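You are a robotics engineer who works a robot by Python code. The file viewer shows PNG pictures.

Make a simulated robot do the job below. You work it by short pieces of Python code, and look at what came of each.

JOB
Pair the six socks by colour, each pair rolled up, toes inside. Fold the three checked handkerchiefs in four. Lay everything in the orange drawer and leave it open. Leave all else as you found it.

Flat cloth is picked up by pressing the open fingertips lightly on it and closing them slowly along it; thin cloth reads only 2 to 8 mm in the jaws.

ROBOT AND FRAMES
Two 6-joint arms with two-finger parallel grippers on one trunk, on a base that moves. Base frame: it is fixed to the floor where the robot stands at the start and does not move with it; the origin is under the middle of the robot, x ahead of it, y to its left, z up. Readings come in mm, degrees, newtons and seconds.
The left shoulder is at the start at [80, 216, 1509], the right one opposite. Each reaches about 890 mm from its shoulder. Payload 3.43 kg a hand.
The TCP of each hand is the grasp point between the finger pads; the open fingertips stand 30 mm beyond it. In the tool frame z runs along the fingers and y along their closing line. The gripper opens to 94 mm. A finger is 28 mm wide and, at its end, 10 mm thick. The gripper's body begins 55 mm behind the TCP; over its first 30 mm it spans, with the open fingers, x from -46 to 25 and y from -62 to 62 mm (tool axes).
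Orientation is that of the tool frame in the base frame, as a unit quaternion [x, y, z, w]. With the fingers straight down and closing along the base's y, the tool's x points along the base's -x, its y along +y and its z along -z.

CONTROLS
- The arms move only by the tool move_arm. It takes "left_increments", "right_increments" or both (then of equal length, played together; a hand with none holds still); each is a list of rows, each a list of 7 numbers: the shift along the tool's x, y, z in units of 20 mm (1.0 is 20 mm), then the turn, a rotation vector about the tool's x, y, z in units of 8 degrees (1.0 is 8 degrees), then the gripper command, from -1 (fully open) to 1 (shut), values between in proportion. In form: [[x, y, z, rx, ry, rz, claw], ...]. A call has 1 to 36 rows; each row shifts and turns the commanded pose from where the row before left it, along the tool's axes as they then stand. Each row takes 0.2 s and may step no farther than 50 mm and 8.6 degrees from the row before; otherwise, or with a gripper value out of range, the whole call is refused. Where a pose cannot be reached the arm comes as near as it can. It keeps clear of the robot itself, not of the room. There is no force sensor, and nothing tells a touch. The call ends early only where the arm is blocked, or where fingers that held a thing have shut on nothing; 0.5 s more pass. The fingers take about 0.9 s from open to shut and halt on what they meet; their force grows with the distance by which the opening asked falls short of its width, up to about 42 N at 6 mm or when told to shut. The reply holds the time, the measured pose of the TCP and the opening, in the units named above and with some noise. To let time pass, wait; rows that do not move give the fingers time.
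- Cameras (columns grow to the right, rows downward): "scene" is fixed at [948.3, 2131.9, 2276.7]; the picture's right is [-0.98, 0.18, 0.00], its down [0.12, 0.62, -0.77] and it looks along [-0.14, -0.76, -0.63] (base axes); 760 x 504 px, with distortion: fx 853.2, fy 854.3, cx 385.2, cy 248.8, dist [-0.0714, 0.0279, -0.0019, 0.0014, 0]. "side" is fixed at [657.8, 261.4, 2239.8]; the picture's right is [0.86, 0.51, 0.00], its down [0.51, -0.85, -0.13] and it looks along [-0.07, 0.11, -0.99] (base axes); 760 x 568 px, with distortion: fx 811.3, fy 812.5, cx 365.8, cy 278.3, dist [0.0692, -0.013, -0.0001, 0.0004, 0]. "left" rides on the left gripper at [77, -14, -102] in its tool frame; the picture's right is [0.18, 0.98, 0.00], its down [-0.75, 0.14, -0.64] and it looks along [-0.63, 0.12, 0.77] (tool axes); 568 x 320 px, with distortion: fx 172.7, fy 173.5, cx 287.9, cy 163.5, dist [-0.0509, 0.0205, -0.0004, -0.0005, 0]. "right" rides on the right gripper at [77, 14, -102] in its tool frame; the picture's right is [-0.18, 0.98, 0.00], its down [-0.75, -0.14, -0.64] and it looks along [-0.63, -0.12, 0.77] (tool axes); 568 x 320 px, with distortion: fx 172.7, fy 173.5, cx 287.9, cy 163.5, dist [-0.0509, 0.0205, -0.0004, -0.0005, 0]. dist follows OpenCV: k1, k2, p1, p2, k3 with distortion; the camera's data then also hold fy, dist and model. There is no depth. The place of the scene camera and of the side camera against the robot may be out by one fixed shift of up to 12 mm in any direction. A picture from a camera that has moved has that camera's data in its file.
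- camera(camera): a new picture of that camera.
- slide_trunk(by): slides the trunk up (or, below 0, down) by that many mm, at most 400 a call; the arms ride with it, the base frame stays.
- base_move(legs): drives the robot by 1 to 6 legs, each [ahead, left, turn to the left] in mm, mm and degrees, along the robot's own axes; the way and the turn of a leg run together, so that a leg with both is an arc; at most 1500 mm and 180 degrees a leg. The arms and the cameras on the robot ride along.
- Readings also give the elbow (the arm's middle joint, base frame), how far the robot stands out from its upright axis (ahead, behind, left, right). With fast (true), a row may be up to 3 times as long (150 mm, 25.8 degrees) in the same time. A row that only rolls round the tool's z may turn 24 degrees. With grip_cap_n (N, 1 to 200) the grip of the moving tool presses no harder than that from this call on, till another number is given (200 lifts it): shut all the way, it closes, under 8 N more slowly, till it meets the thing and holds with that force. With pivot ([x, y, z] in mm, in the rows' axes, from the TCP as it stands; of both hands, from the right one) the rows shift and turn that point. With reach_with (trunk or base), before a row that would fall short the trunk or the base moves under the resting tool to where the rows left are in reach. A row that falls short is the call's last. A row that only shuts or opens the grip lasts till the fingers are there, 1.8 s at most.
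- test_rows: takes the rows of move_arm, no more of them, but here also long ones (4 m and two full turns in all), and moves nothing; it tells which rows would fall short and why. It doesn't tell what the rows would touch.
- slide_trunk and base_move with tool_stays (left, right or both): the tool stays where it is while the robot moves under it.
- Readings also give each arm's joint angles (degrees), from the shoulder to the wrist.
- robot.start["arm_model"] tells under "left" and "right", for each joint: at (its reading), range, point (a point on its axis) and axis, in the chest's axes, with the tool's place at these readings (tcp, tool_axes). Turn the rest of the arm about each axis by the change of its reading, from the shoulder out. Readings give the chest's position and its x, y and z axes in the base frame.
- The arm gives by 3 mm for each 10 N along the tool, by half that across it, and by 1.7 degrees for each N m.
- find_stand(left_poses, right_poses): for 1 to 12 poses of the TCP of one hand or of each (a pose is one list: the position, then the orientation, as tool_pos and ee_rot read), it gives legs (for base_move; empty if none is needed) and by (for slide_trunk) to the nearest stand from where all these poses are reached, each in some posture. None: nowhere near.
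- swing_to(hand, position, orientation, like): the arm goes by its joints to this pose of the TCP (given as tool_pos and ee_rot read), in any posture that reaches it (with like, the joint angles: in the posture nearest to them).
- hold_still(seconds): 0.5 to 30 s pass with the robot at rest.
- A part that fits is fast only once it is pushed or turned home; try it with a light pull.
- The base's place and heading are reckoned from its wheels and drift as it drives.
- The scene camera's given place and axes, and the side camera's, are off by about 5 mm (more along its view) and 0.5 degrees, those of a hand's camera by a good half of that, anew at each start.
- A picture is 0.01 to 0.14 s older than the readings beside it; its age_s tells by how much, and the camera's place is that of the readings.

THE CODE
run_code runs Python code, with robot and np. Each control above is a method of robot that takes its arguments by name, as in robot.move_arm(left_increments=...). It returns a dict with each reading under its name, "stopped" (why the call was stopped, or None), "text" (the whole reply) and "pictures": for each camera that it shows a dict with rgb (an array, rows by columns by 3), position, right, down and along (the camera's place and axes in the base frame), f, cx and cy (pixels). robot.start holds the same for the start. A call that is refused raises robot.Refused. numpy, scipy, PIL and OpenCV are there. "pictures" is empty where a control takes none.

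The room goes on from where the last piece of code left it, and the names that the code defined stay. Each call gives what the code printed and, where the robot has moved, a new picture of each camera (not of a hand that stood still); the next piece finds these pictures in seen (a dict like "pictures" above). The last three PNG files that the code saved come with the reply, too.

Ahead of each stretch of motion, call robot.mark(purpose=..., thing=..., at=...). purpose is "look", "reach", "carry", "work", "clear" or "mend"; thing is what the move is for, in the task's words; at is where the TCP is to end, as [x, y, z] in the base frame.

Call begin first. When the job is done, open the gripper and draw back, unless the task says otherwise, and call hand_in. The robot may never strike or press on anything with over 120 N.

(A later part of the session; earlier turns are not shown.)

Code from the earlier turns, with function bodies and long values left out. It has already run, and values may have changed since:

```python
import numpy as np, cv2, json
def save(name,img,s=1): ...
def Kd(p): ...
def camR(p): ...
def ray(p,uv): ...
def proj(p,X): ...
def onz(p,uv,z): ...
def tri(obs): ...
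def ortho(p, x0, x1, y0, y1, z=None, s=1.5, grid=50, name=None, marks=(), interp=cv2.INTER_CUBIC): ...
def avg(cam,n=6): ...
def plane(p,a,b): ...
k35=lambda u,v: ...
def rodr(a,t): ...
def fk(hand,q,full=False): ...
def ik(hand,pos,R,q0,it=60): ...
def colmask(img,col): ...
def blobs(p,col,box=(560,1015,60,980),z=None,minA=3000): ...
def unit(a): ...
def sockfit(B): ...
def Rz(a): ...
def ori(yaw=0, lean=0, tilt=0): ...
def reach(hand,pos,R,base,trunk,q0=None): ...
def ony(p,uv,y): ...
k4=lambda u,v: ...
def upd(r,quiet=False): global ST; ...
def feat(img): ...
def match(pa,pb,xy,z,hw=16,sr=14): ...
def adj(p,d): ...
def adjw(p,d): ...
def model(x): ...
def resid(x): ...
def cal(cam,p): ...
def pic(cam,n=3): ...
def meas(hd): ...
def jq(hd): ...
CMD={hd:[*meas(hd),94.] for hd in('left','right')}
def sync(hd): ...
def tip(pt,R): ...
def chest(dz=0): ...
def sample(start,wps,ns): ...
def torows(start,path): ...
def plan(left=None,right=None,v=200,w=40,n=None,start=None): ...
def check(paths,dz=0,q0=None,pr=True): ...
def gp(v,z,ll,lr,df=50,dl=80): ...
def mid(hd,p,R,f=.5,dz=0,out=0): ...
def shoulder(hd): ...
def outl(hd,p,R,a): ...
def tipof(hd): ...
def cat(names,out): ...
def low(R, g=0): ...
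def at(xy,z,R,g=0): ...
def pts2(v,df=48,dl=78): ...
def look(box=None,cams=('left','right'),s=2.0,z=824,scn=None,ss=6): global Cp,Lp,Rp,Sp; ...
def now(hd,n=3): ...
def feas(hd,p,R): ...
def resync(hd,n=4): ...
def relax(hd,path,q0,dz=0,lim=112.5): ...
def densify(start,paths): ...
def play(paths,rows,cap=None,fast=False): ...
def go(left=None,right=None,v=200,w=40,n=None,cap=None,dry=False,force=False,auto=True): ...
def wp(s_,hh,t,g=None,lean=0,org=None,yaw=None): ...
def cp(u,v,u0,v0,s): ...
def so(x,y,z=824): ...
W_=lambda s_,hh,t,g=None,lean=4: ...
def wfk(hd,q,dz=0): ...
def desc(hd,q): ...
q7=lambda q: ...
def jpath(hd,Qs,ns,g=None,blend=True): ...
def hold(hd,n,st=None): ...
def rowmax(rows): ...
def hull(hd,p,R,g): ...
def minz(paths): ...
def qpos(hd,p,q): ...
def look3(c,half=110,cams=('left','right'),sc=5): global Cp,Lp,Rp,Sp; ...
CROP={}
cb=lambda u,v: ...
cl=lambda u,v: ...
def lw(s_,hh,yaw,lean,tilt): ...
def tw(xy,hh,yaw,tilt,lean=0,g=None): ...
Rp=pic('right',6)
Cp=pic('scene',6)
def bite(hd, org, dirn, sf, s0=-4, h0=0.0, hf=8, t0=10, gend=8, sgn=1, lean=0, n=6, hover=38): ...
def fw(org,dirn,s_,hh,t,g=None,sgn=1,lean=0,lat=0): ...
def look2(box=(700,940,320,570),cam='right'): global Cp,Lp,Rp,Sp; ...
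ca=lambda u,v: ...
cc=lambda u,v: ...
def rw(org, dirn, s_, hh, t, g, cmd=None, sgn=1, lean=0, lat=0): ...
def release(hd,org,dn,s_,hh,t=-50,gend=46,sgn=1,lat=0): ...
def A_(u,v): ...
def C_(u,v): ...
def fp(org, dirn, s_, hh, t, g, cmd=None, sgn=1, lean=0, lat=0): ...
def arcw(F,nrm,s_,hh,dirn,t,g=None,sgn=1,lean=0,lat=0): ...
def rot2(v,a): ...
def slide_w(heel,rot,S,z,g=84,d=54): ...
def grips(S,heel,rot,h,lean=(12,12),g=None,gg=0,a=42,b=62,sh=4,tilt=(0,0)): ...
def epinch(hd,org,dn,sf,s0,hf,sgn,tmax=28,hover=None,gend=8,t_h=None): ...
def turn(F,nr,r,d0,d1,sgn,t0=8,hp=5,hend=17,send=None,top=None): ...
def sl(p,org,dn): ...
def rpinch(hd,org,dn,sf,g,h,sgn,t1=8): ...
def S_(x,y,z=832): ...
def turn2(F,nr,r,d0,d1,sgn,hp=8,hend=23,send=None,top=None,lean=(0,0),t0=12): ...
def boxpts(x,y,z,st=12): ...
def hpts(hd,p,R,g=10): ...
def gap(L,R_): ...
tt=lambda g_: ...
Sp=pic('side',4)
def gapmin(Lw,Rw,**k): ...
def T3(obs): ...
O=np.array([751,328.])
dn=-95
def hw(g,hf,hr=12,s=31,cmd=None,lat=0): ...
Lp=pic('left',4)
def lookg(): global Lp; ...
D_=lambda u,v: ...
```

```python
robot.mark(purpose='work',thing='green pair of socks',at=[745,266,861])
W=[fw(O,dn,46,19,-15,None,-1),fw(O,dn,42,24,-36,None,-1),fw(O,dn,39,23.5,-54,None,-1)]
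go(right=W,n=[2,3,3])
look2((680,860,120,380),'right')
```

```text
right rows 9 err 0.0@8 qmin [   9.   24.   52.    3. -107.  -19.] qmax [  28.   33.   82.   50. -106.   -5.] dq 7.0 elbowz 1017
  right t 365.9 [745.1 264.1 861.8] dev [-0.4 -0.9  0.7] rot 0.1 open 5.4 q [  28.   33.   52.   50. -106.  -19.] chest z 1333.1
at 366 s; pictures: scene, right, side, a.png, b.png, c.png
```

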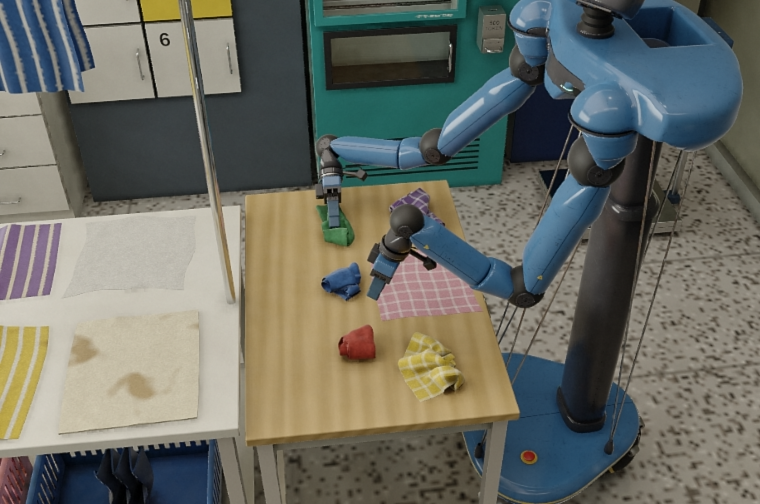

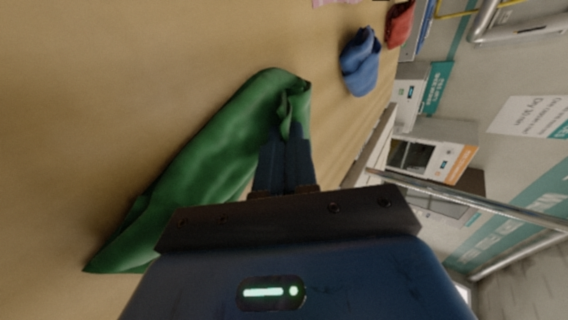

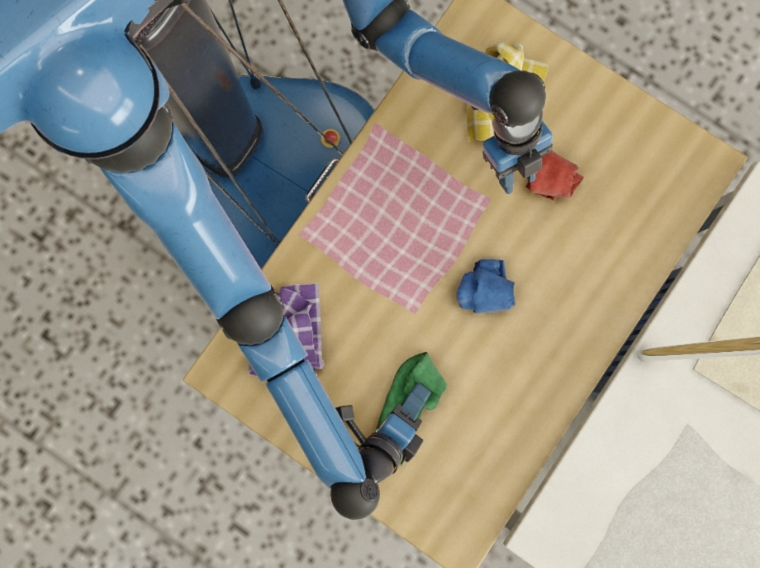

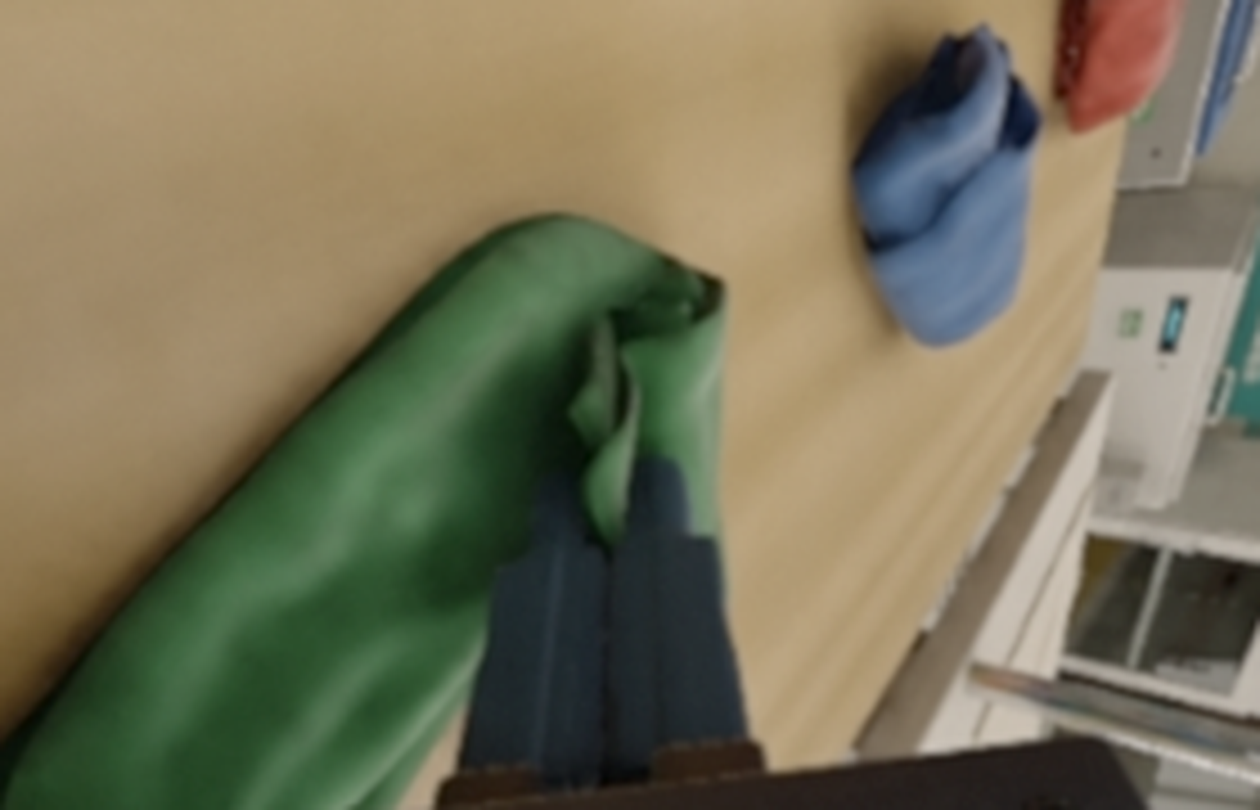

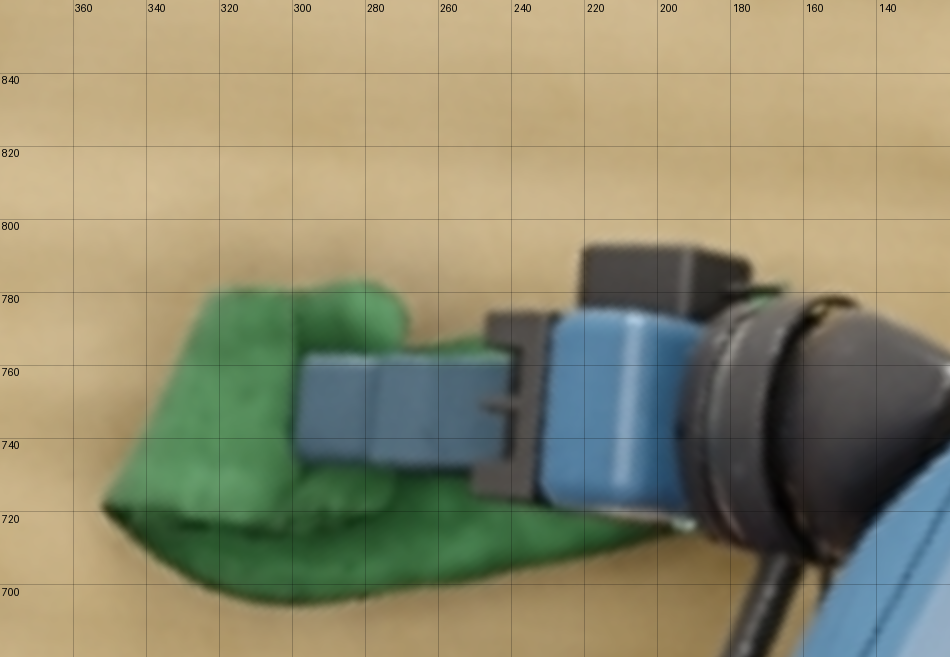

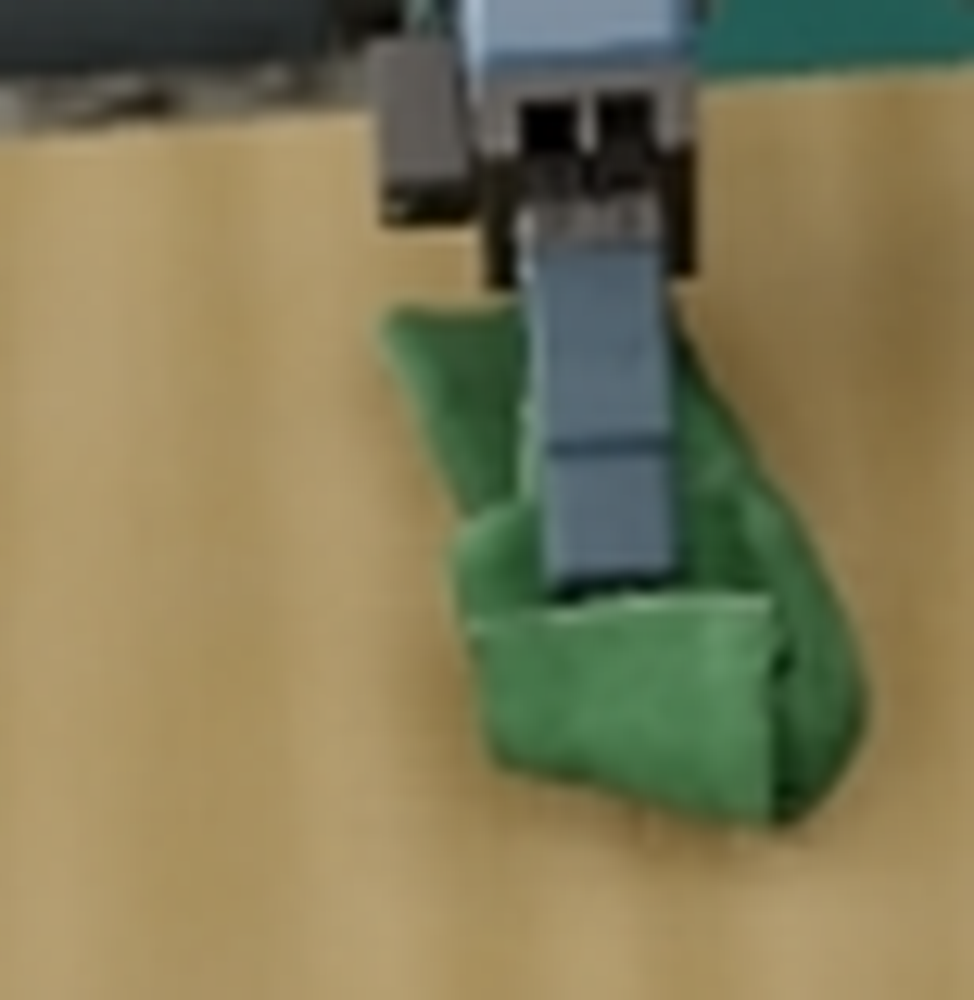

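```python
p,R=CMD['right'][:2];tc=p+30*R[:,2];re=tc+R[:,1]*2.7;print(tc,re)
O2=re[:2].copy()
robot.mark(purpose='clear',thing='green pair of socks',at=[745,262,878])
W=[rw(O2,dn,1,26,-45,11,13,-1),rw(O2,dn,2,25.5,-25,23,26,-1),rw(O2,dn,3,25,-7,36,40,-1),rw(O2,dn,4,25,5,52,None,-1)]
go(right=W,n=[2,2,2,2])
lookg()
```

```text
[747.6 289.1 843.5] [747.7 290.7 845.7]
right rows 10 err 0.0@2 qmin [   8.   24.   57.   -5. -108.  -17.] qmax [  27.   31.   84.   47. -106.   -6.] dq 6.0 elbowz 1017
  right t 368.3 [744.4 262.8 877.6] dev [-1.  -0.7  0.4] rot 0.3 open 51.6 q [   8.   24.   84.   -6. -108.   -6.] chest z 1333.1
at 368 s; pictures: scene, right, side, c.png, d.png, a.png
```

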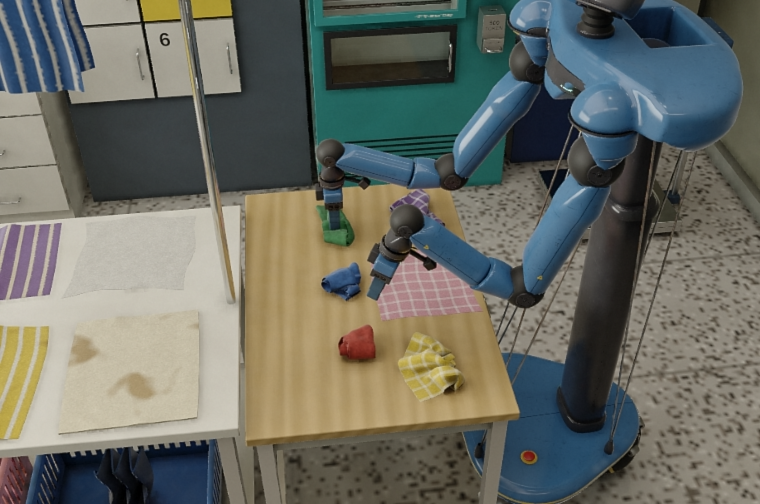

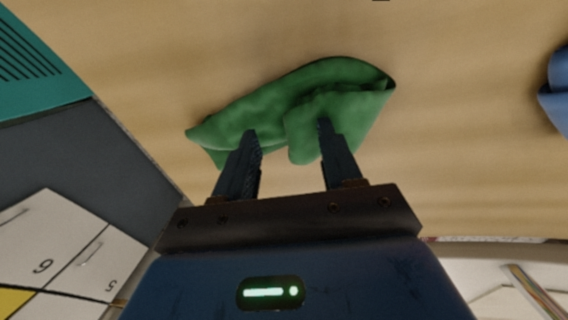

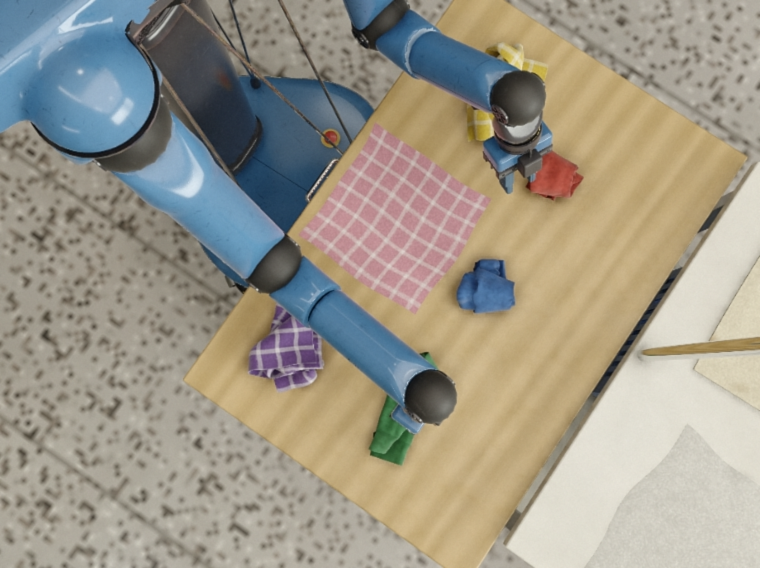

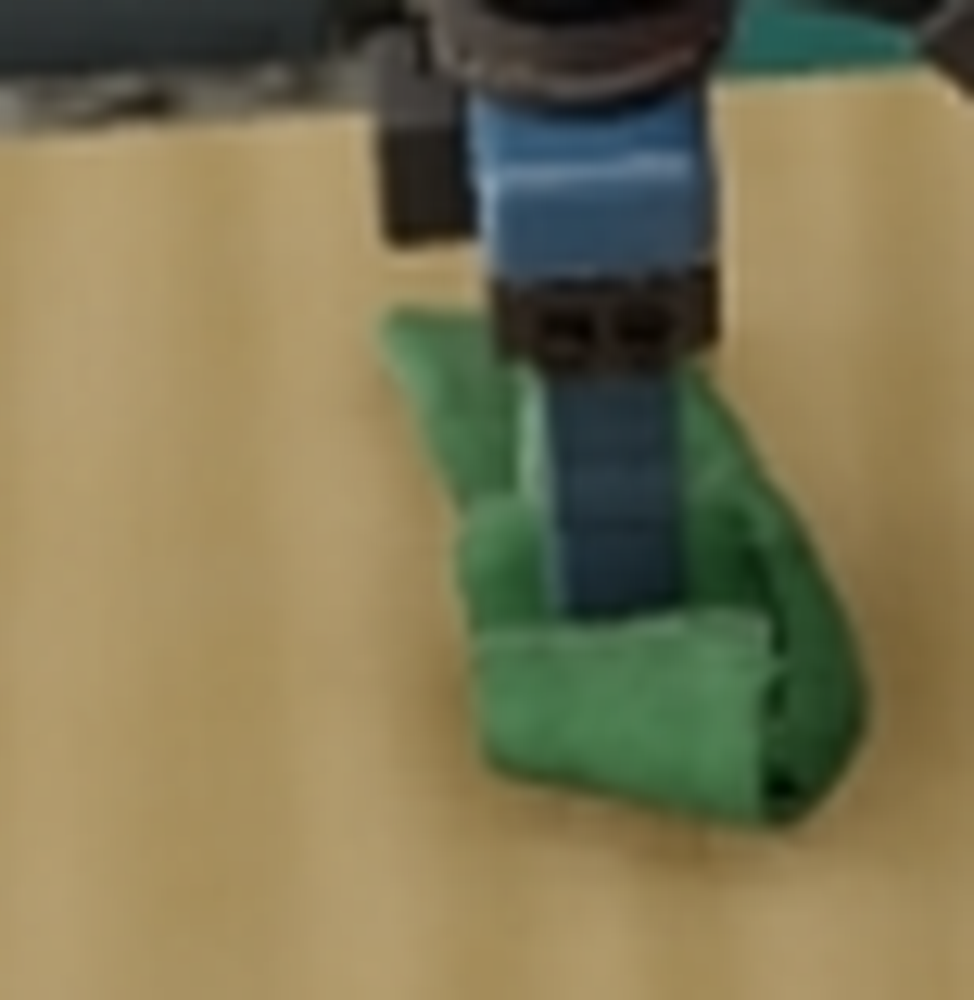

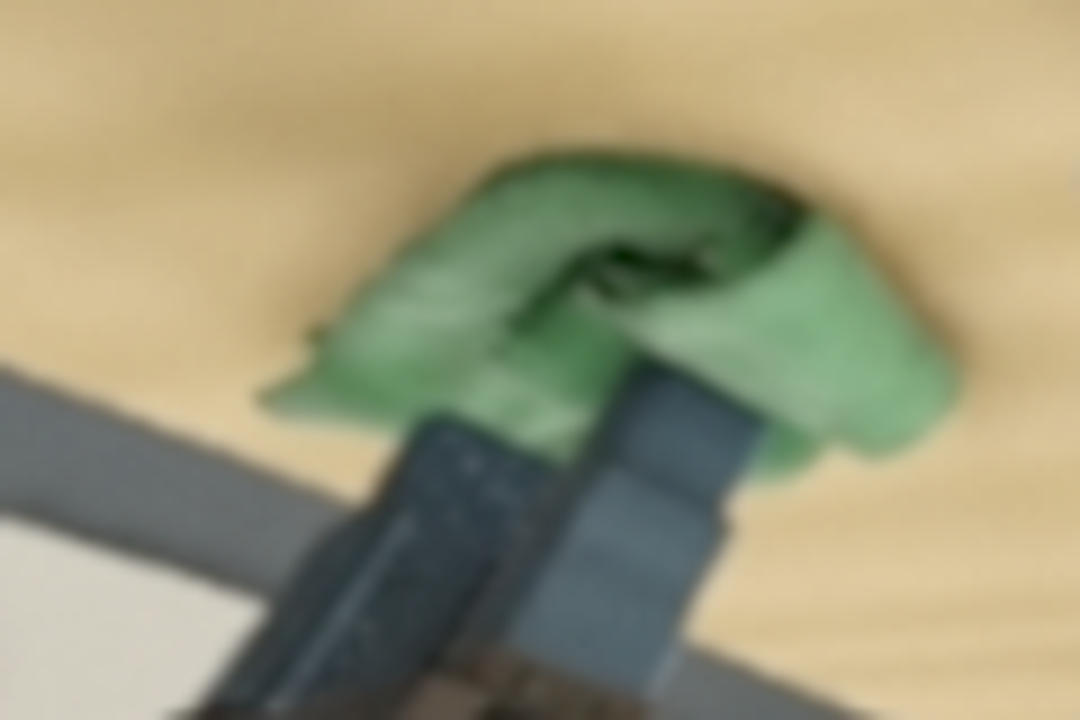

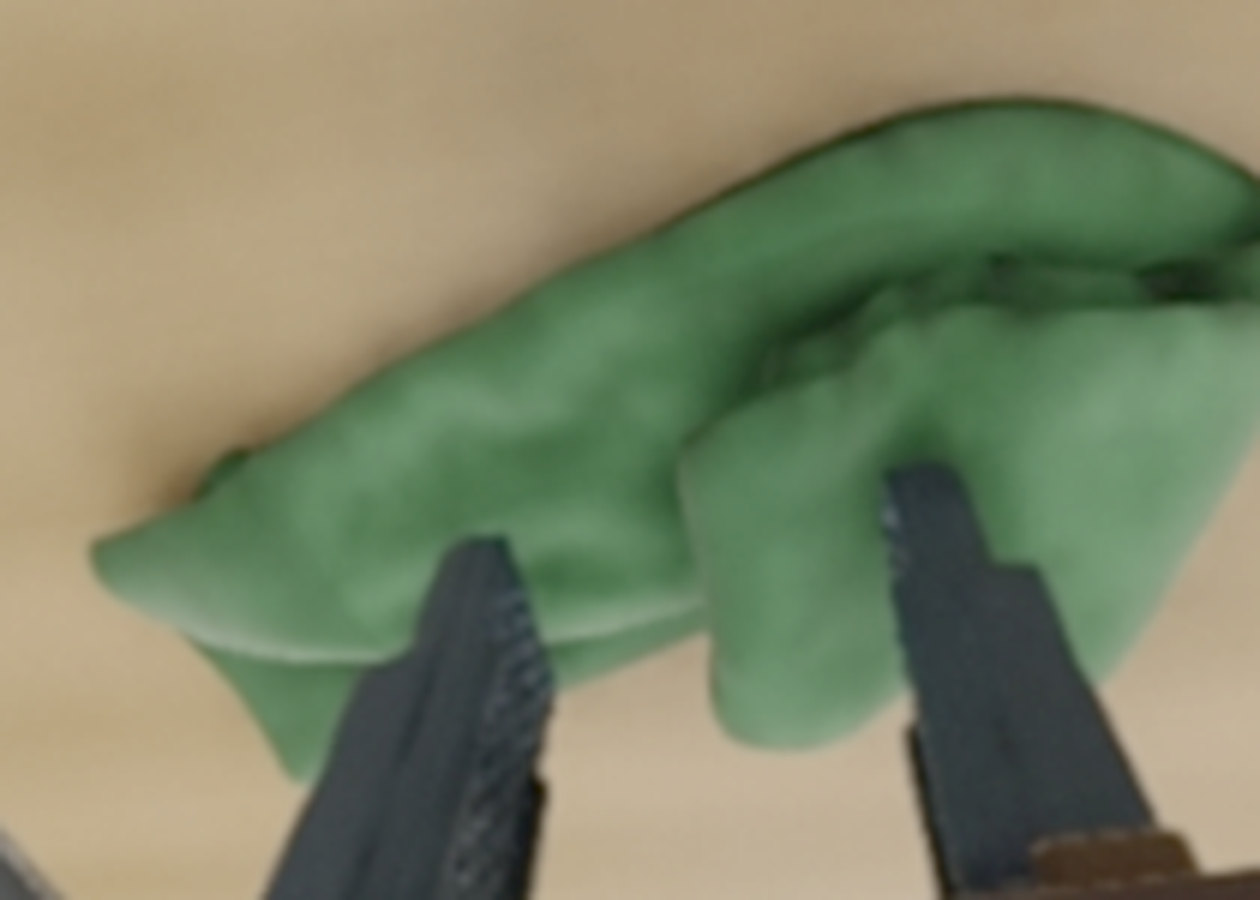

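```python
robot.mark(purpose='reach',thing='green pair of socks',at=[748,285,892])
W=[rw(O2,dn,3,38,6,48,None,-1),rw(O2,dn,-10,43,8,42,None,-1)]
go(right=W,n=[2,1])
look2((680,860,120,380),'right')
Lp=pic('left',4)
```

```text
right rows 3 err 0.1@1 qmin [   4.   24.   85.   -9. -111.   -6.] qmax [   8.   25.   87.   -6. -109.   -3.] dq 3.0 elbowz 1018
  right t 369.4 [746.5 283.8 896.1] dev [-0.7 -0.3  0.5] rot 0.3 open 41.5 q [   4.   25.   87.   -9. -111.   -4.] chest z 1333.1
at 369 s; pictures: scene, right, side, a.png, b.png, c.png
```

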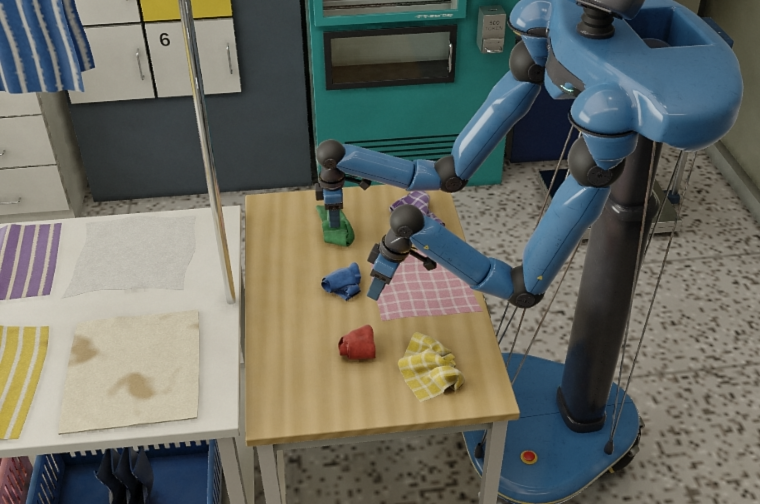

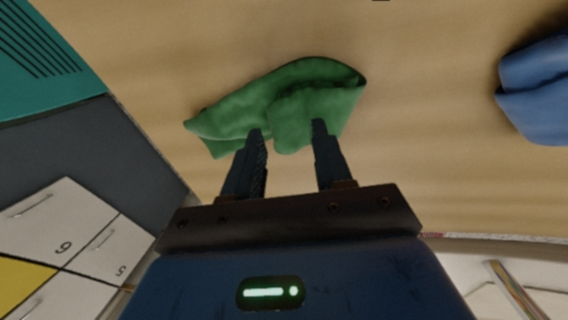

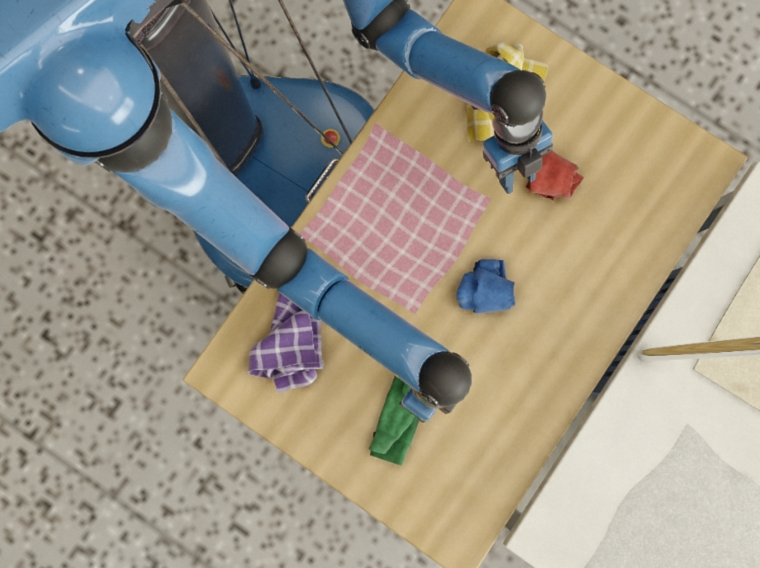

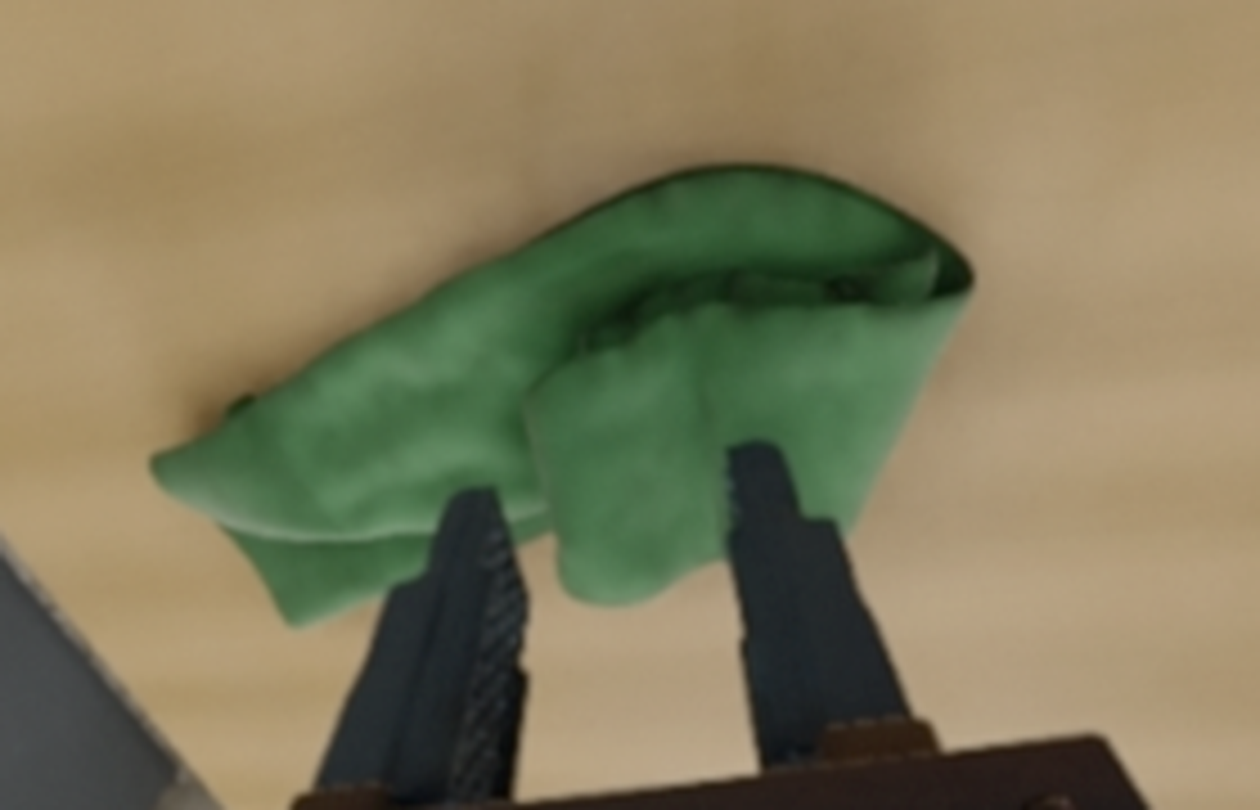

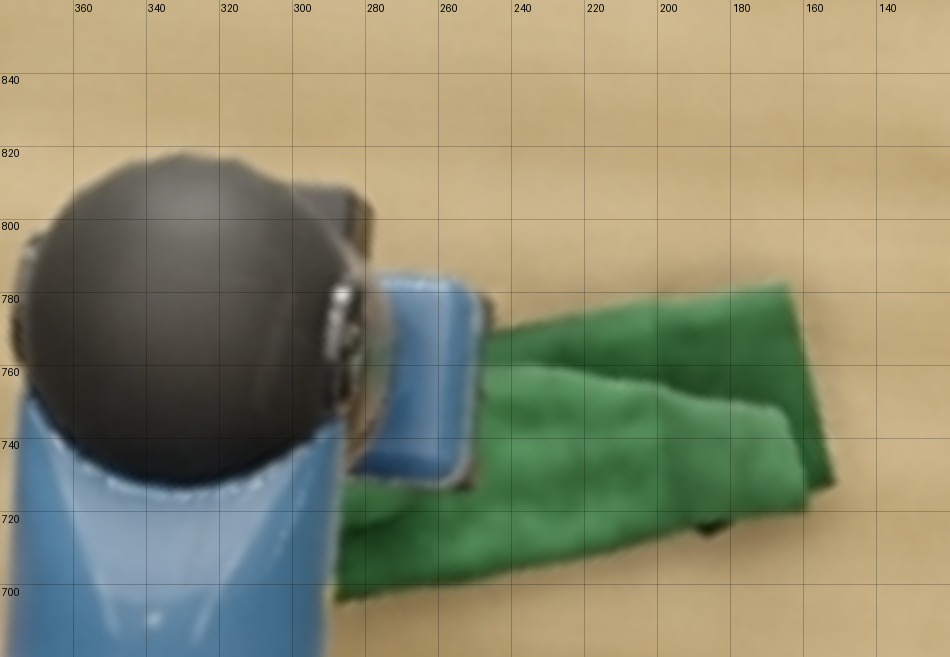

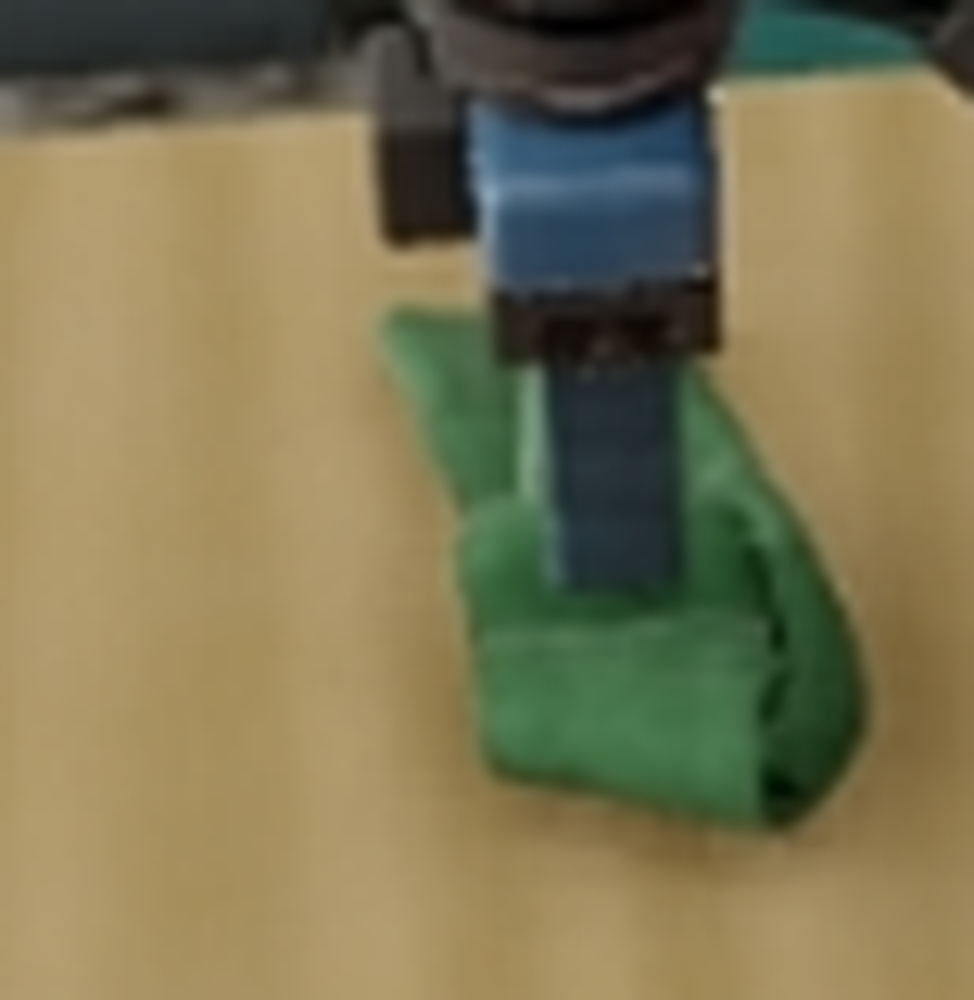

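```python
robot.mark(purpose='reach',thing='green pair of socks',at=[748,323,856])
O=np.array([753,336.]);dn=-108
epinch('right',O,dn,31,-9,8.5,-1,hover=42)
look2((680,860,120,380),'right')
```

```text
right rows 5 err 0.2@2 qmin [  -2.   25.   78.  -10. -111.    6.] qmax [   2.   25.   86.   -8. -106.   16.] dq 9.0 elbowz 1020
  right t 370.7 [750.  329.9 855.6] dev [-1.2 -0.6  1.3] rot 0.3 open 41.5 q [  -2.   25.   78.  -10. -107.   16.] chest z 1333.1
right rows 7 err 0.1@0 qmin [  -7.   25.   69.  -27. -107.   16.] qmax [  -3.   28.   77.  -12. -106.   18.] dq 4.0 elbowz 1022
  right t 372.6 [747.8 322.6 853.7] dev [-1.1 -0.7  0.6] rot 0.1 open 7.0 q [  -7.   28.   69.  -27. -108.   18.] chest z 1333.1
at 373 s; pictures: scene, right, side, a.png, b.png, c.png
```

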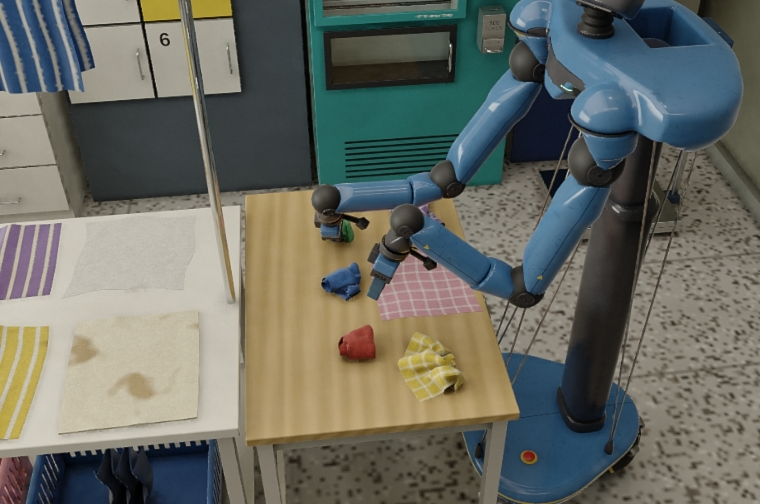

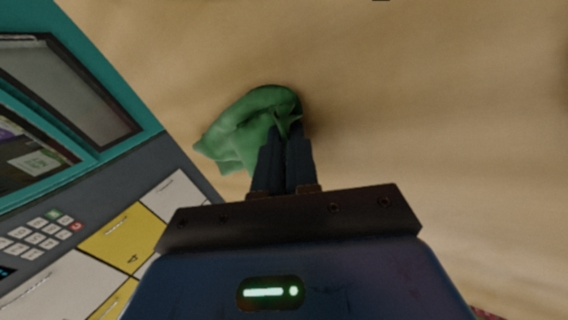

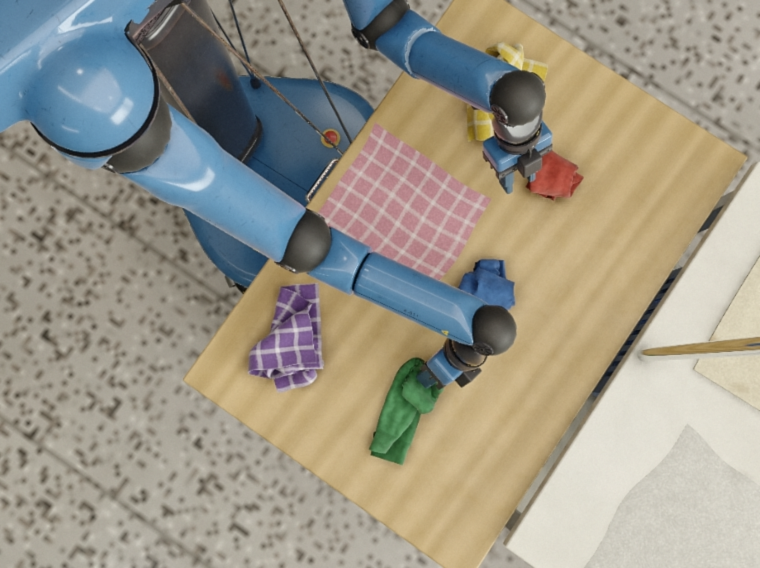

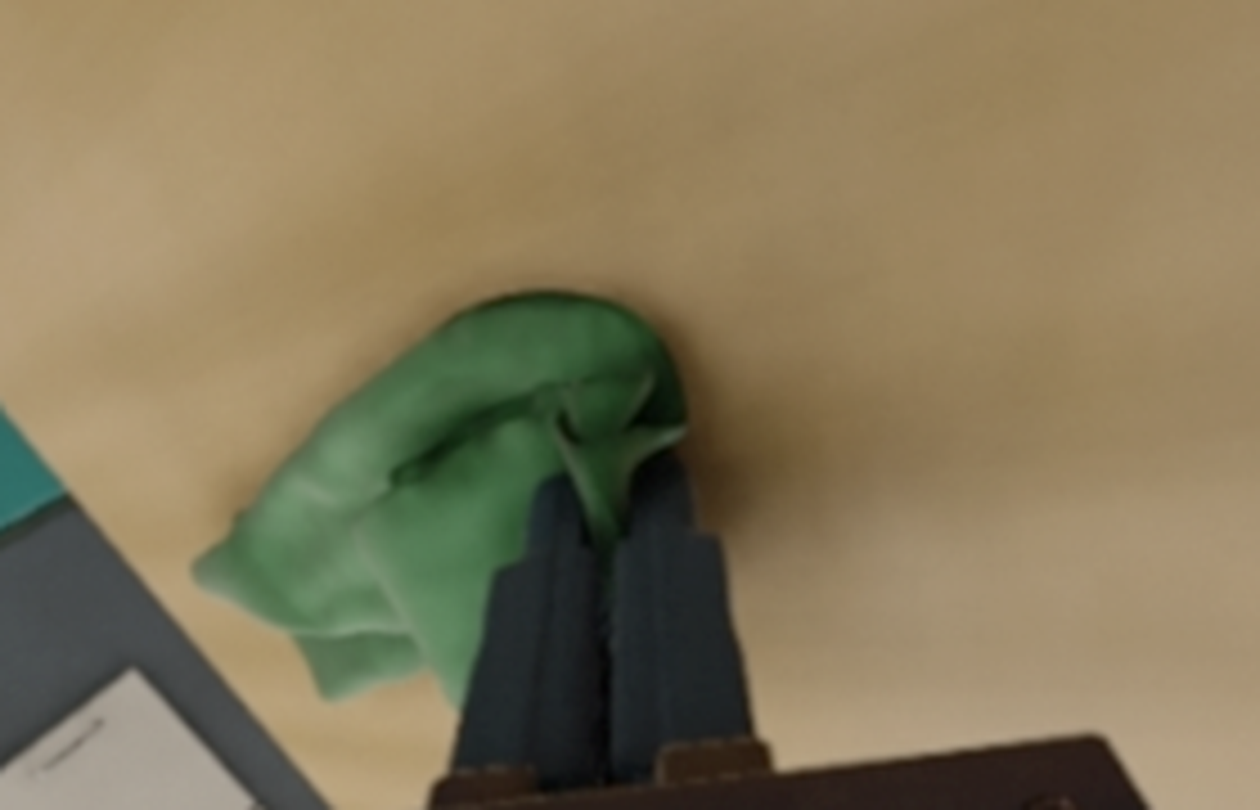

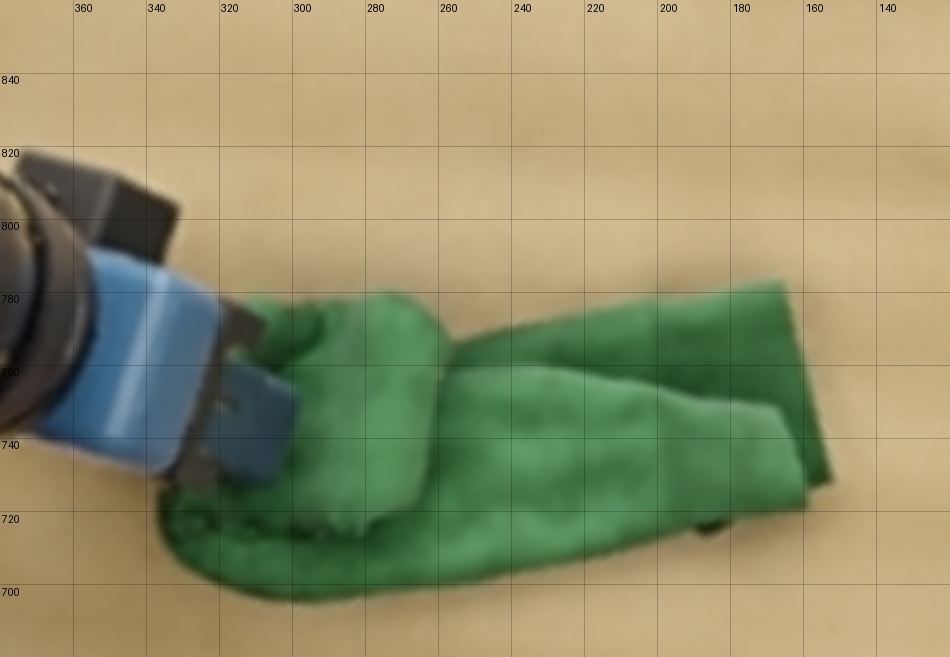

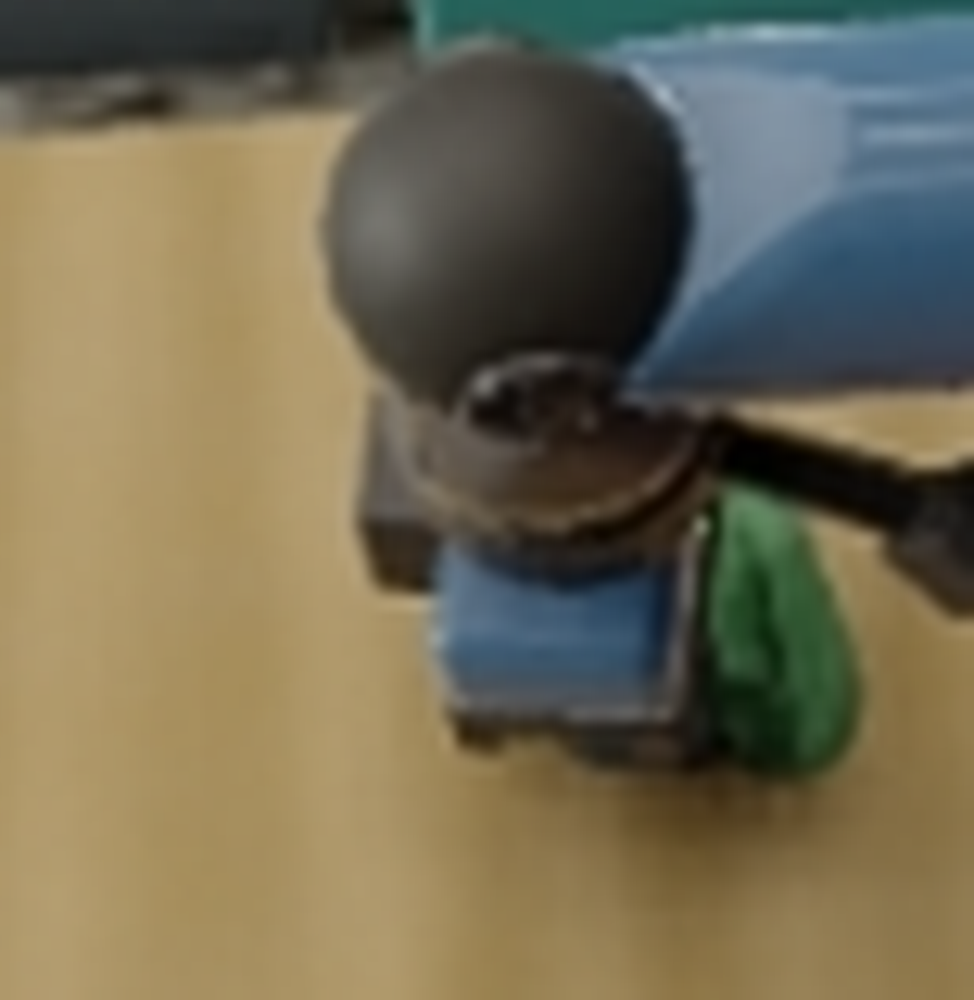

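```python
robot.mark(purpose='work',thing='green pair of socks',at=[743,193,863])
F=np.array([742,263.]);nr=-91
W=turn2(F,nr,46,-108,-84,-1,hp=8,hend=25,send=47,t0=20)
go(right=W,n=[2,2,3,3,2])
look2((680,860,80,340),'right')
```

```text
right extra lean max 1.5 end 0.0
right rows 13 err 0.1@11 qmin [  -5.   24.   26.  -21. -112.  -38.] qmax [  31.   49.   88.   37. -105.   15.] dq 21.0 elbowz 1017
  right t 376.1 [742.8 193.1 865.9] dev [-0.7 -0.7  0.8] rot 0.2 open 6.8 q [  31.   48.   27.   37. -106.  -38.] chest z 1333.1
at 376 s; pictures: scene, right, side, a.png, b.png, c.png
```

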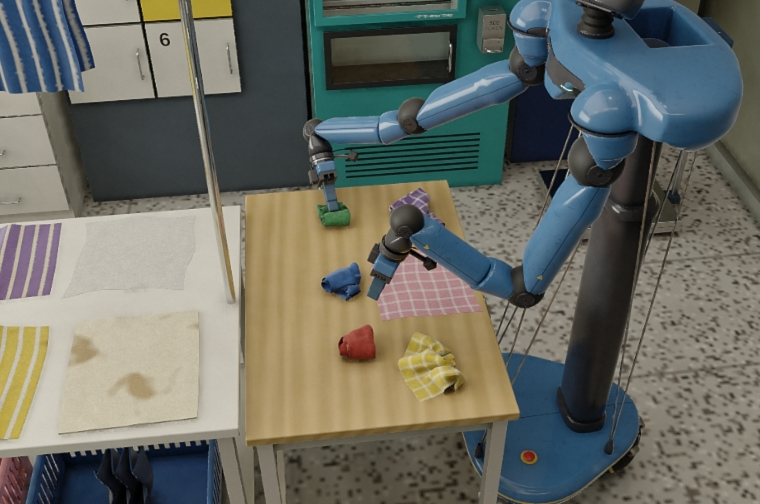

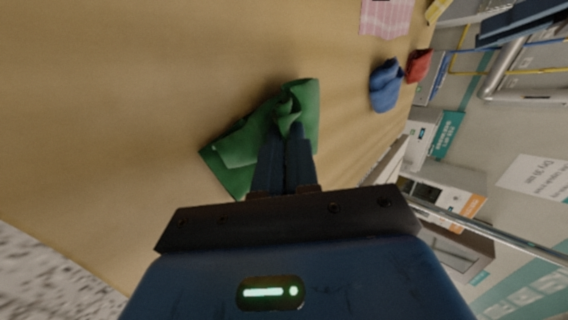

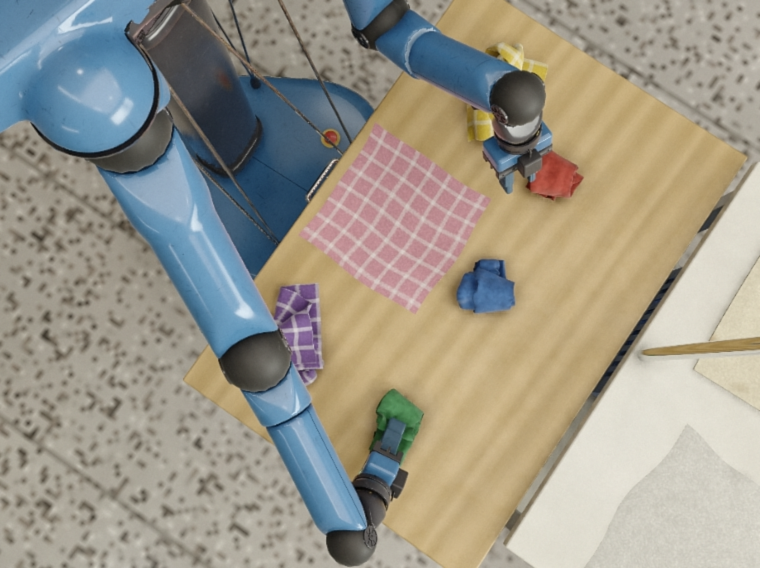

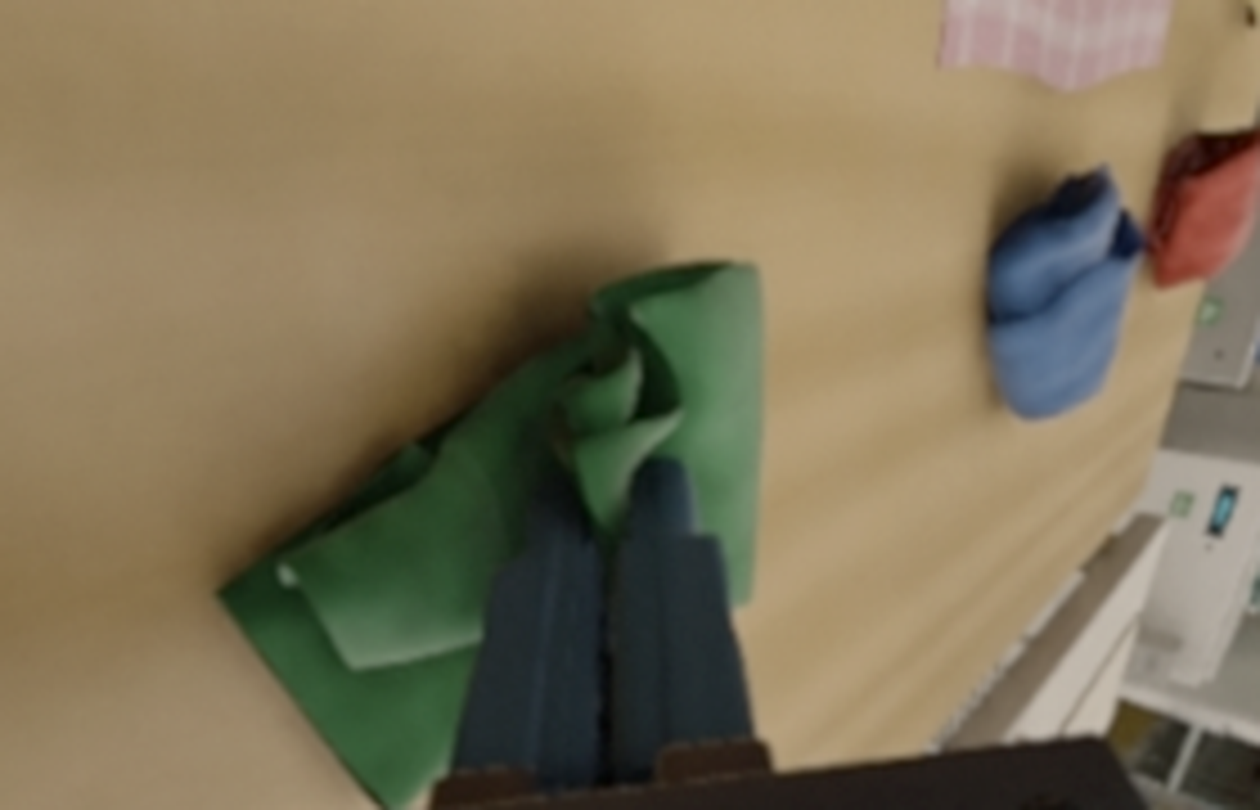

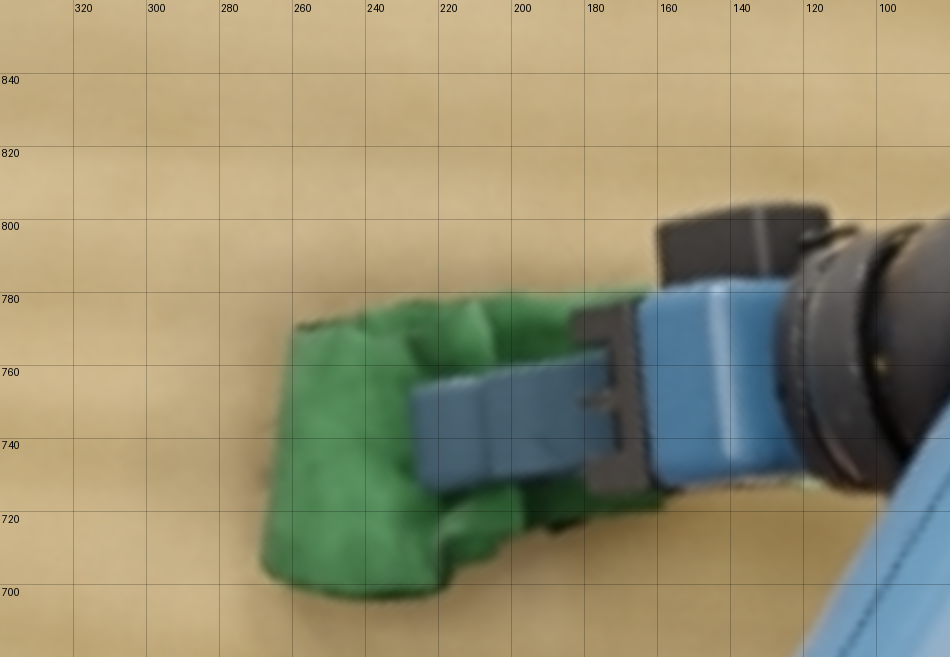

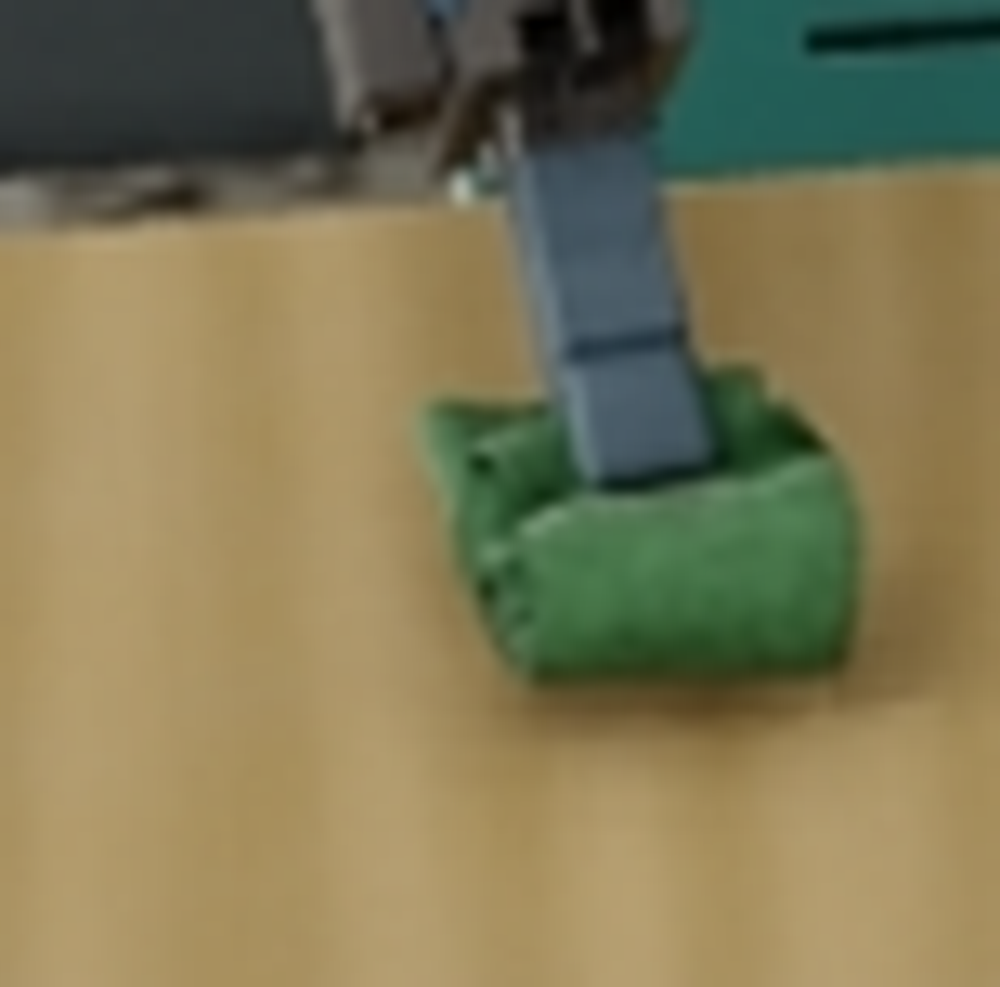

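```python
robot.mark(purpose='clear',thing='green pair of socks',at=[743,190,905])
p,R=CMD['right'][:2];E=(p+30*R[:,2])[:2];de=-84;print(E)
W=[fw(E,de,4,24,-49,None,-1,2),fp(E,de,8,21,-48,16,18,-1,3),fp(E,de,16,22.5,-46,24,26,-1,3),fp(E,de,27,32,-40,32,None,-1,3),fp(E,de,32,51,-24,36,None,-1,2)]
go(right=W,n=[1,2,2,2,2])
look2((680,860,80,340),'right')
```

```text
[741.2 216. ]
right extra lean max 4.5 end 4.5
right rows 10 err 0.2@0 qmin [  27.   31.   27.   24. -112.  -38.] qmax [  32.   48.   76.   40. -105.  -26.] dq 10.0 elbowz 1041
  right t 378.8 [740.3 188.4 907.1] dev [-0.7 -0.6  1.2] rot 0.2 open 34.8 q [  27.   31.   76.   24. -113.  -26.] chest z 1333.1
at 379 s; pictures: scene, right, side, a.png, b.png, c.png
```

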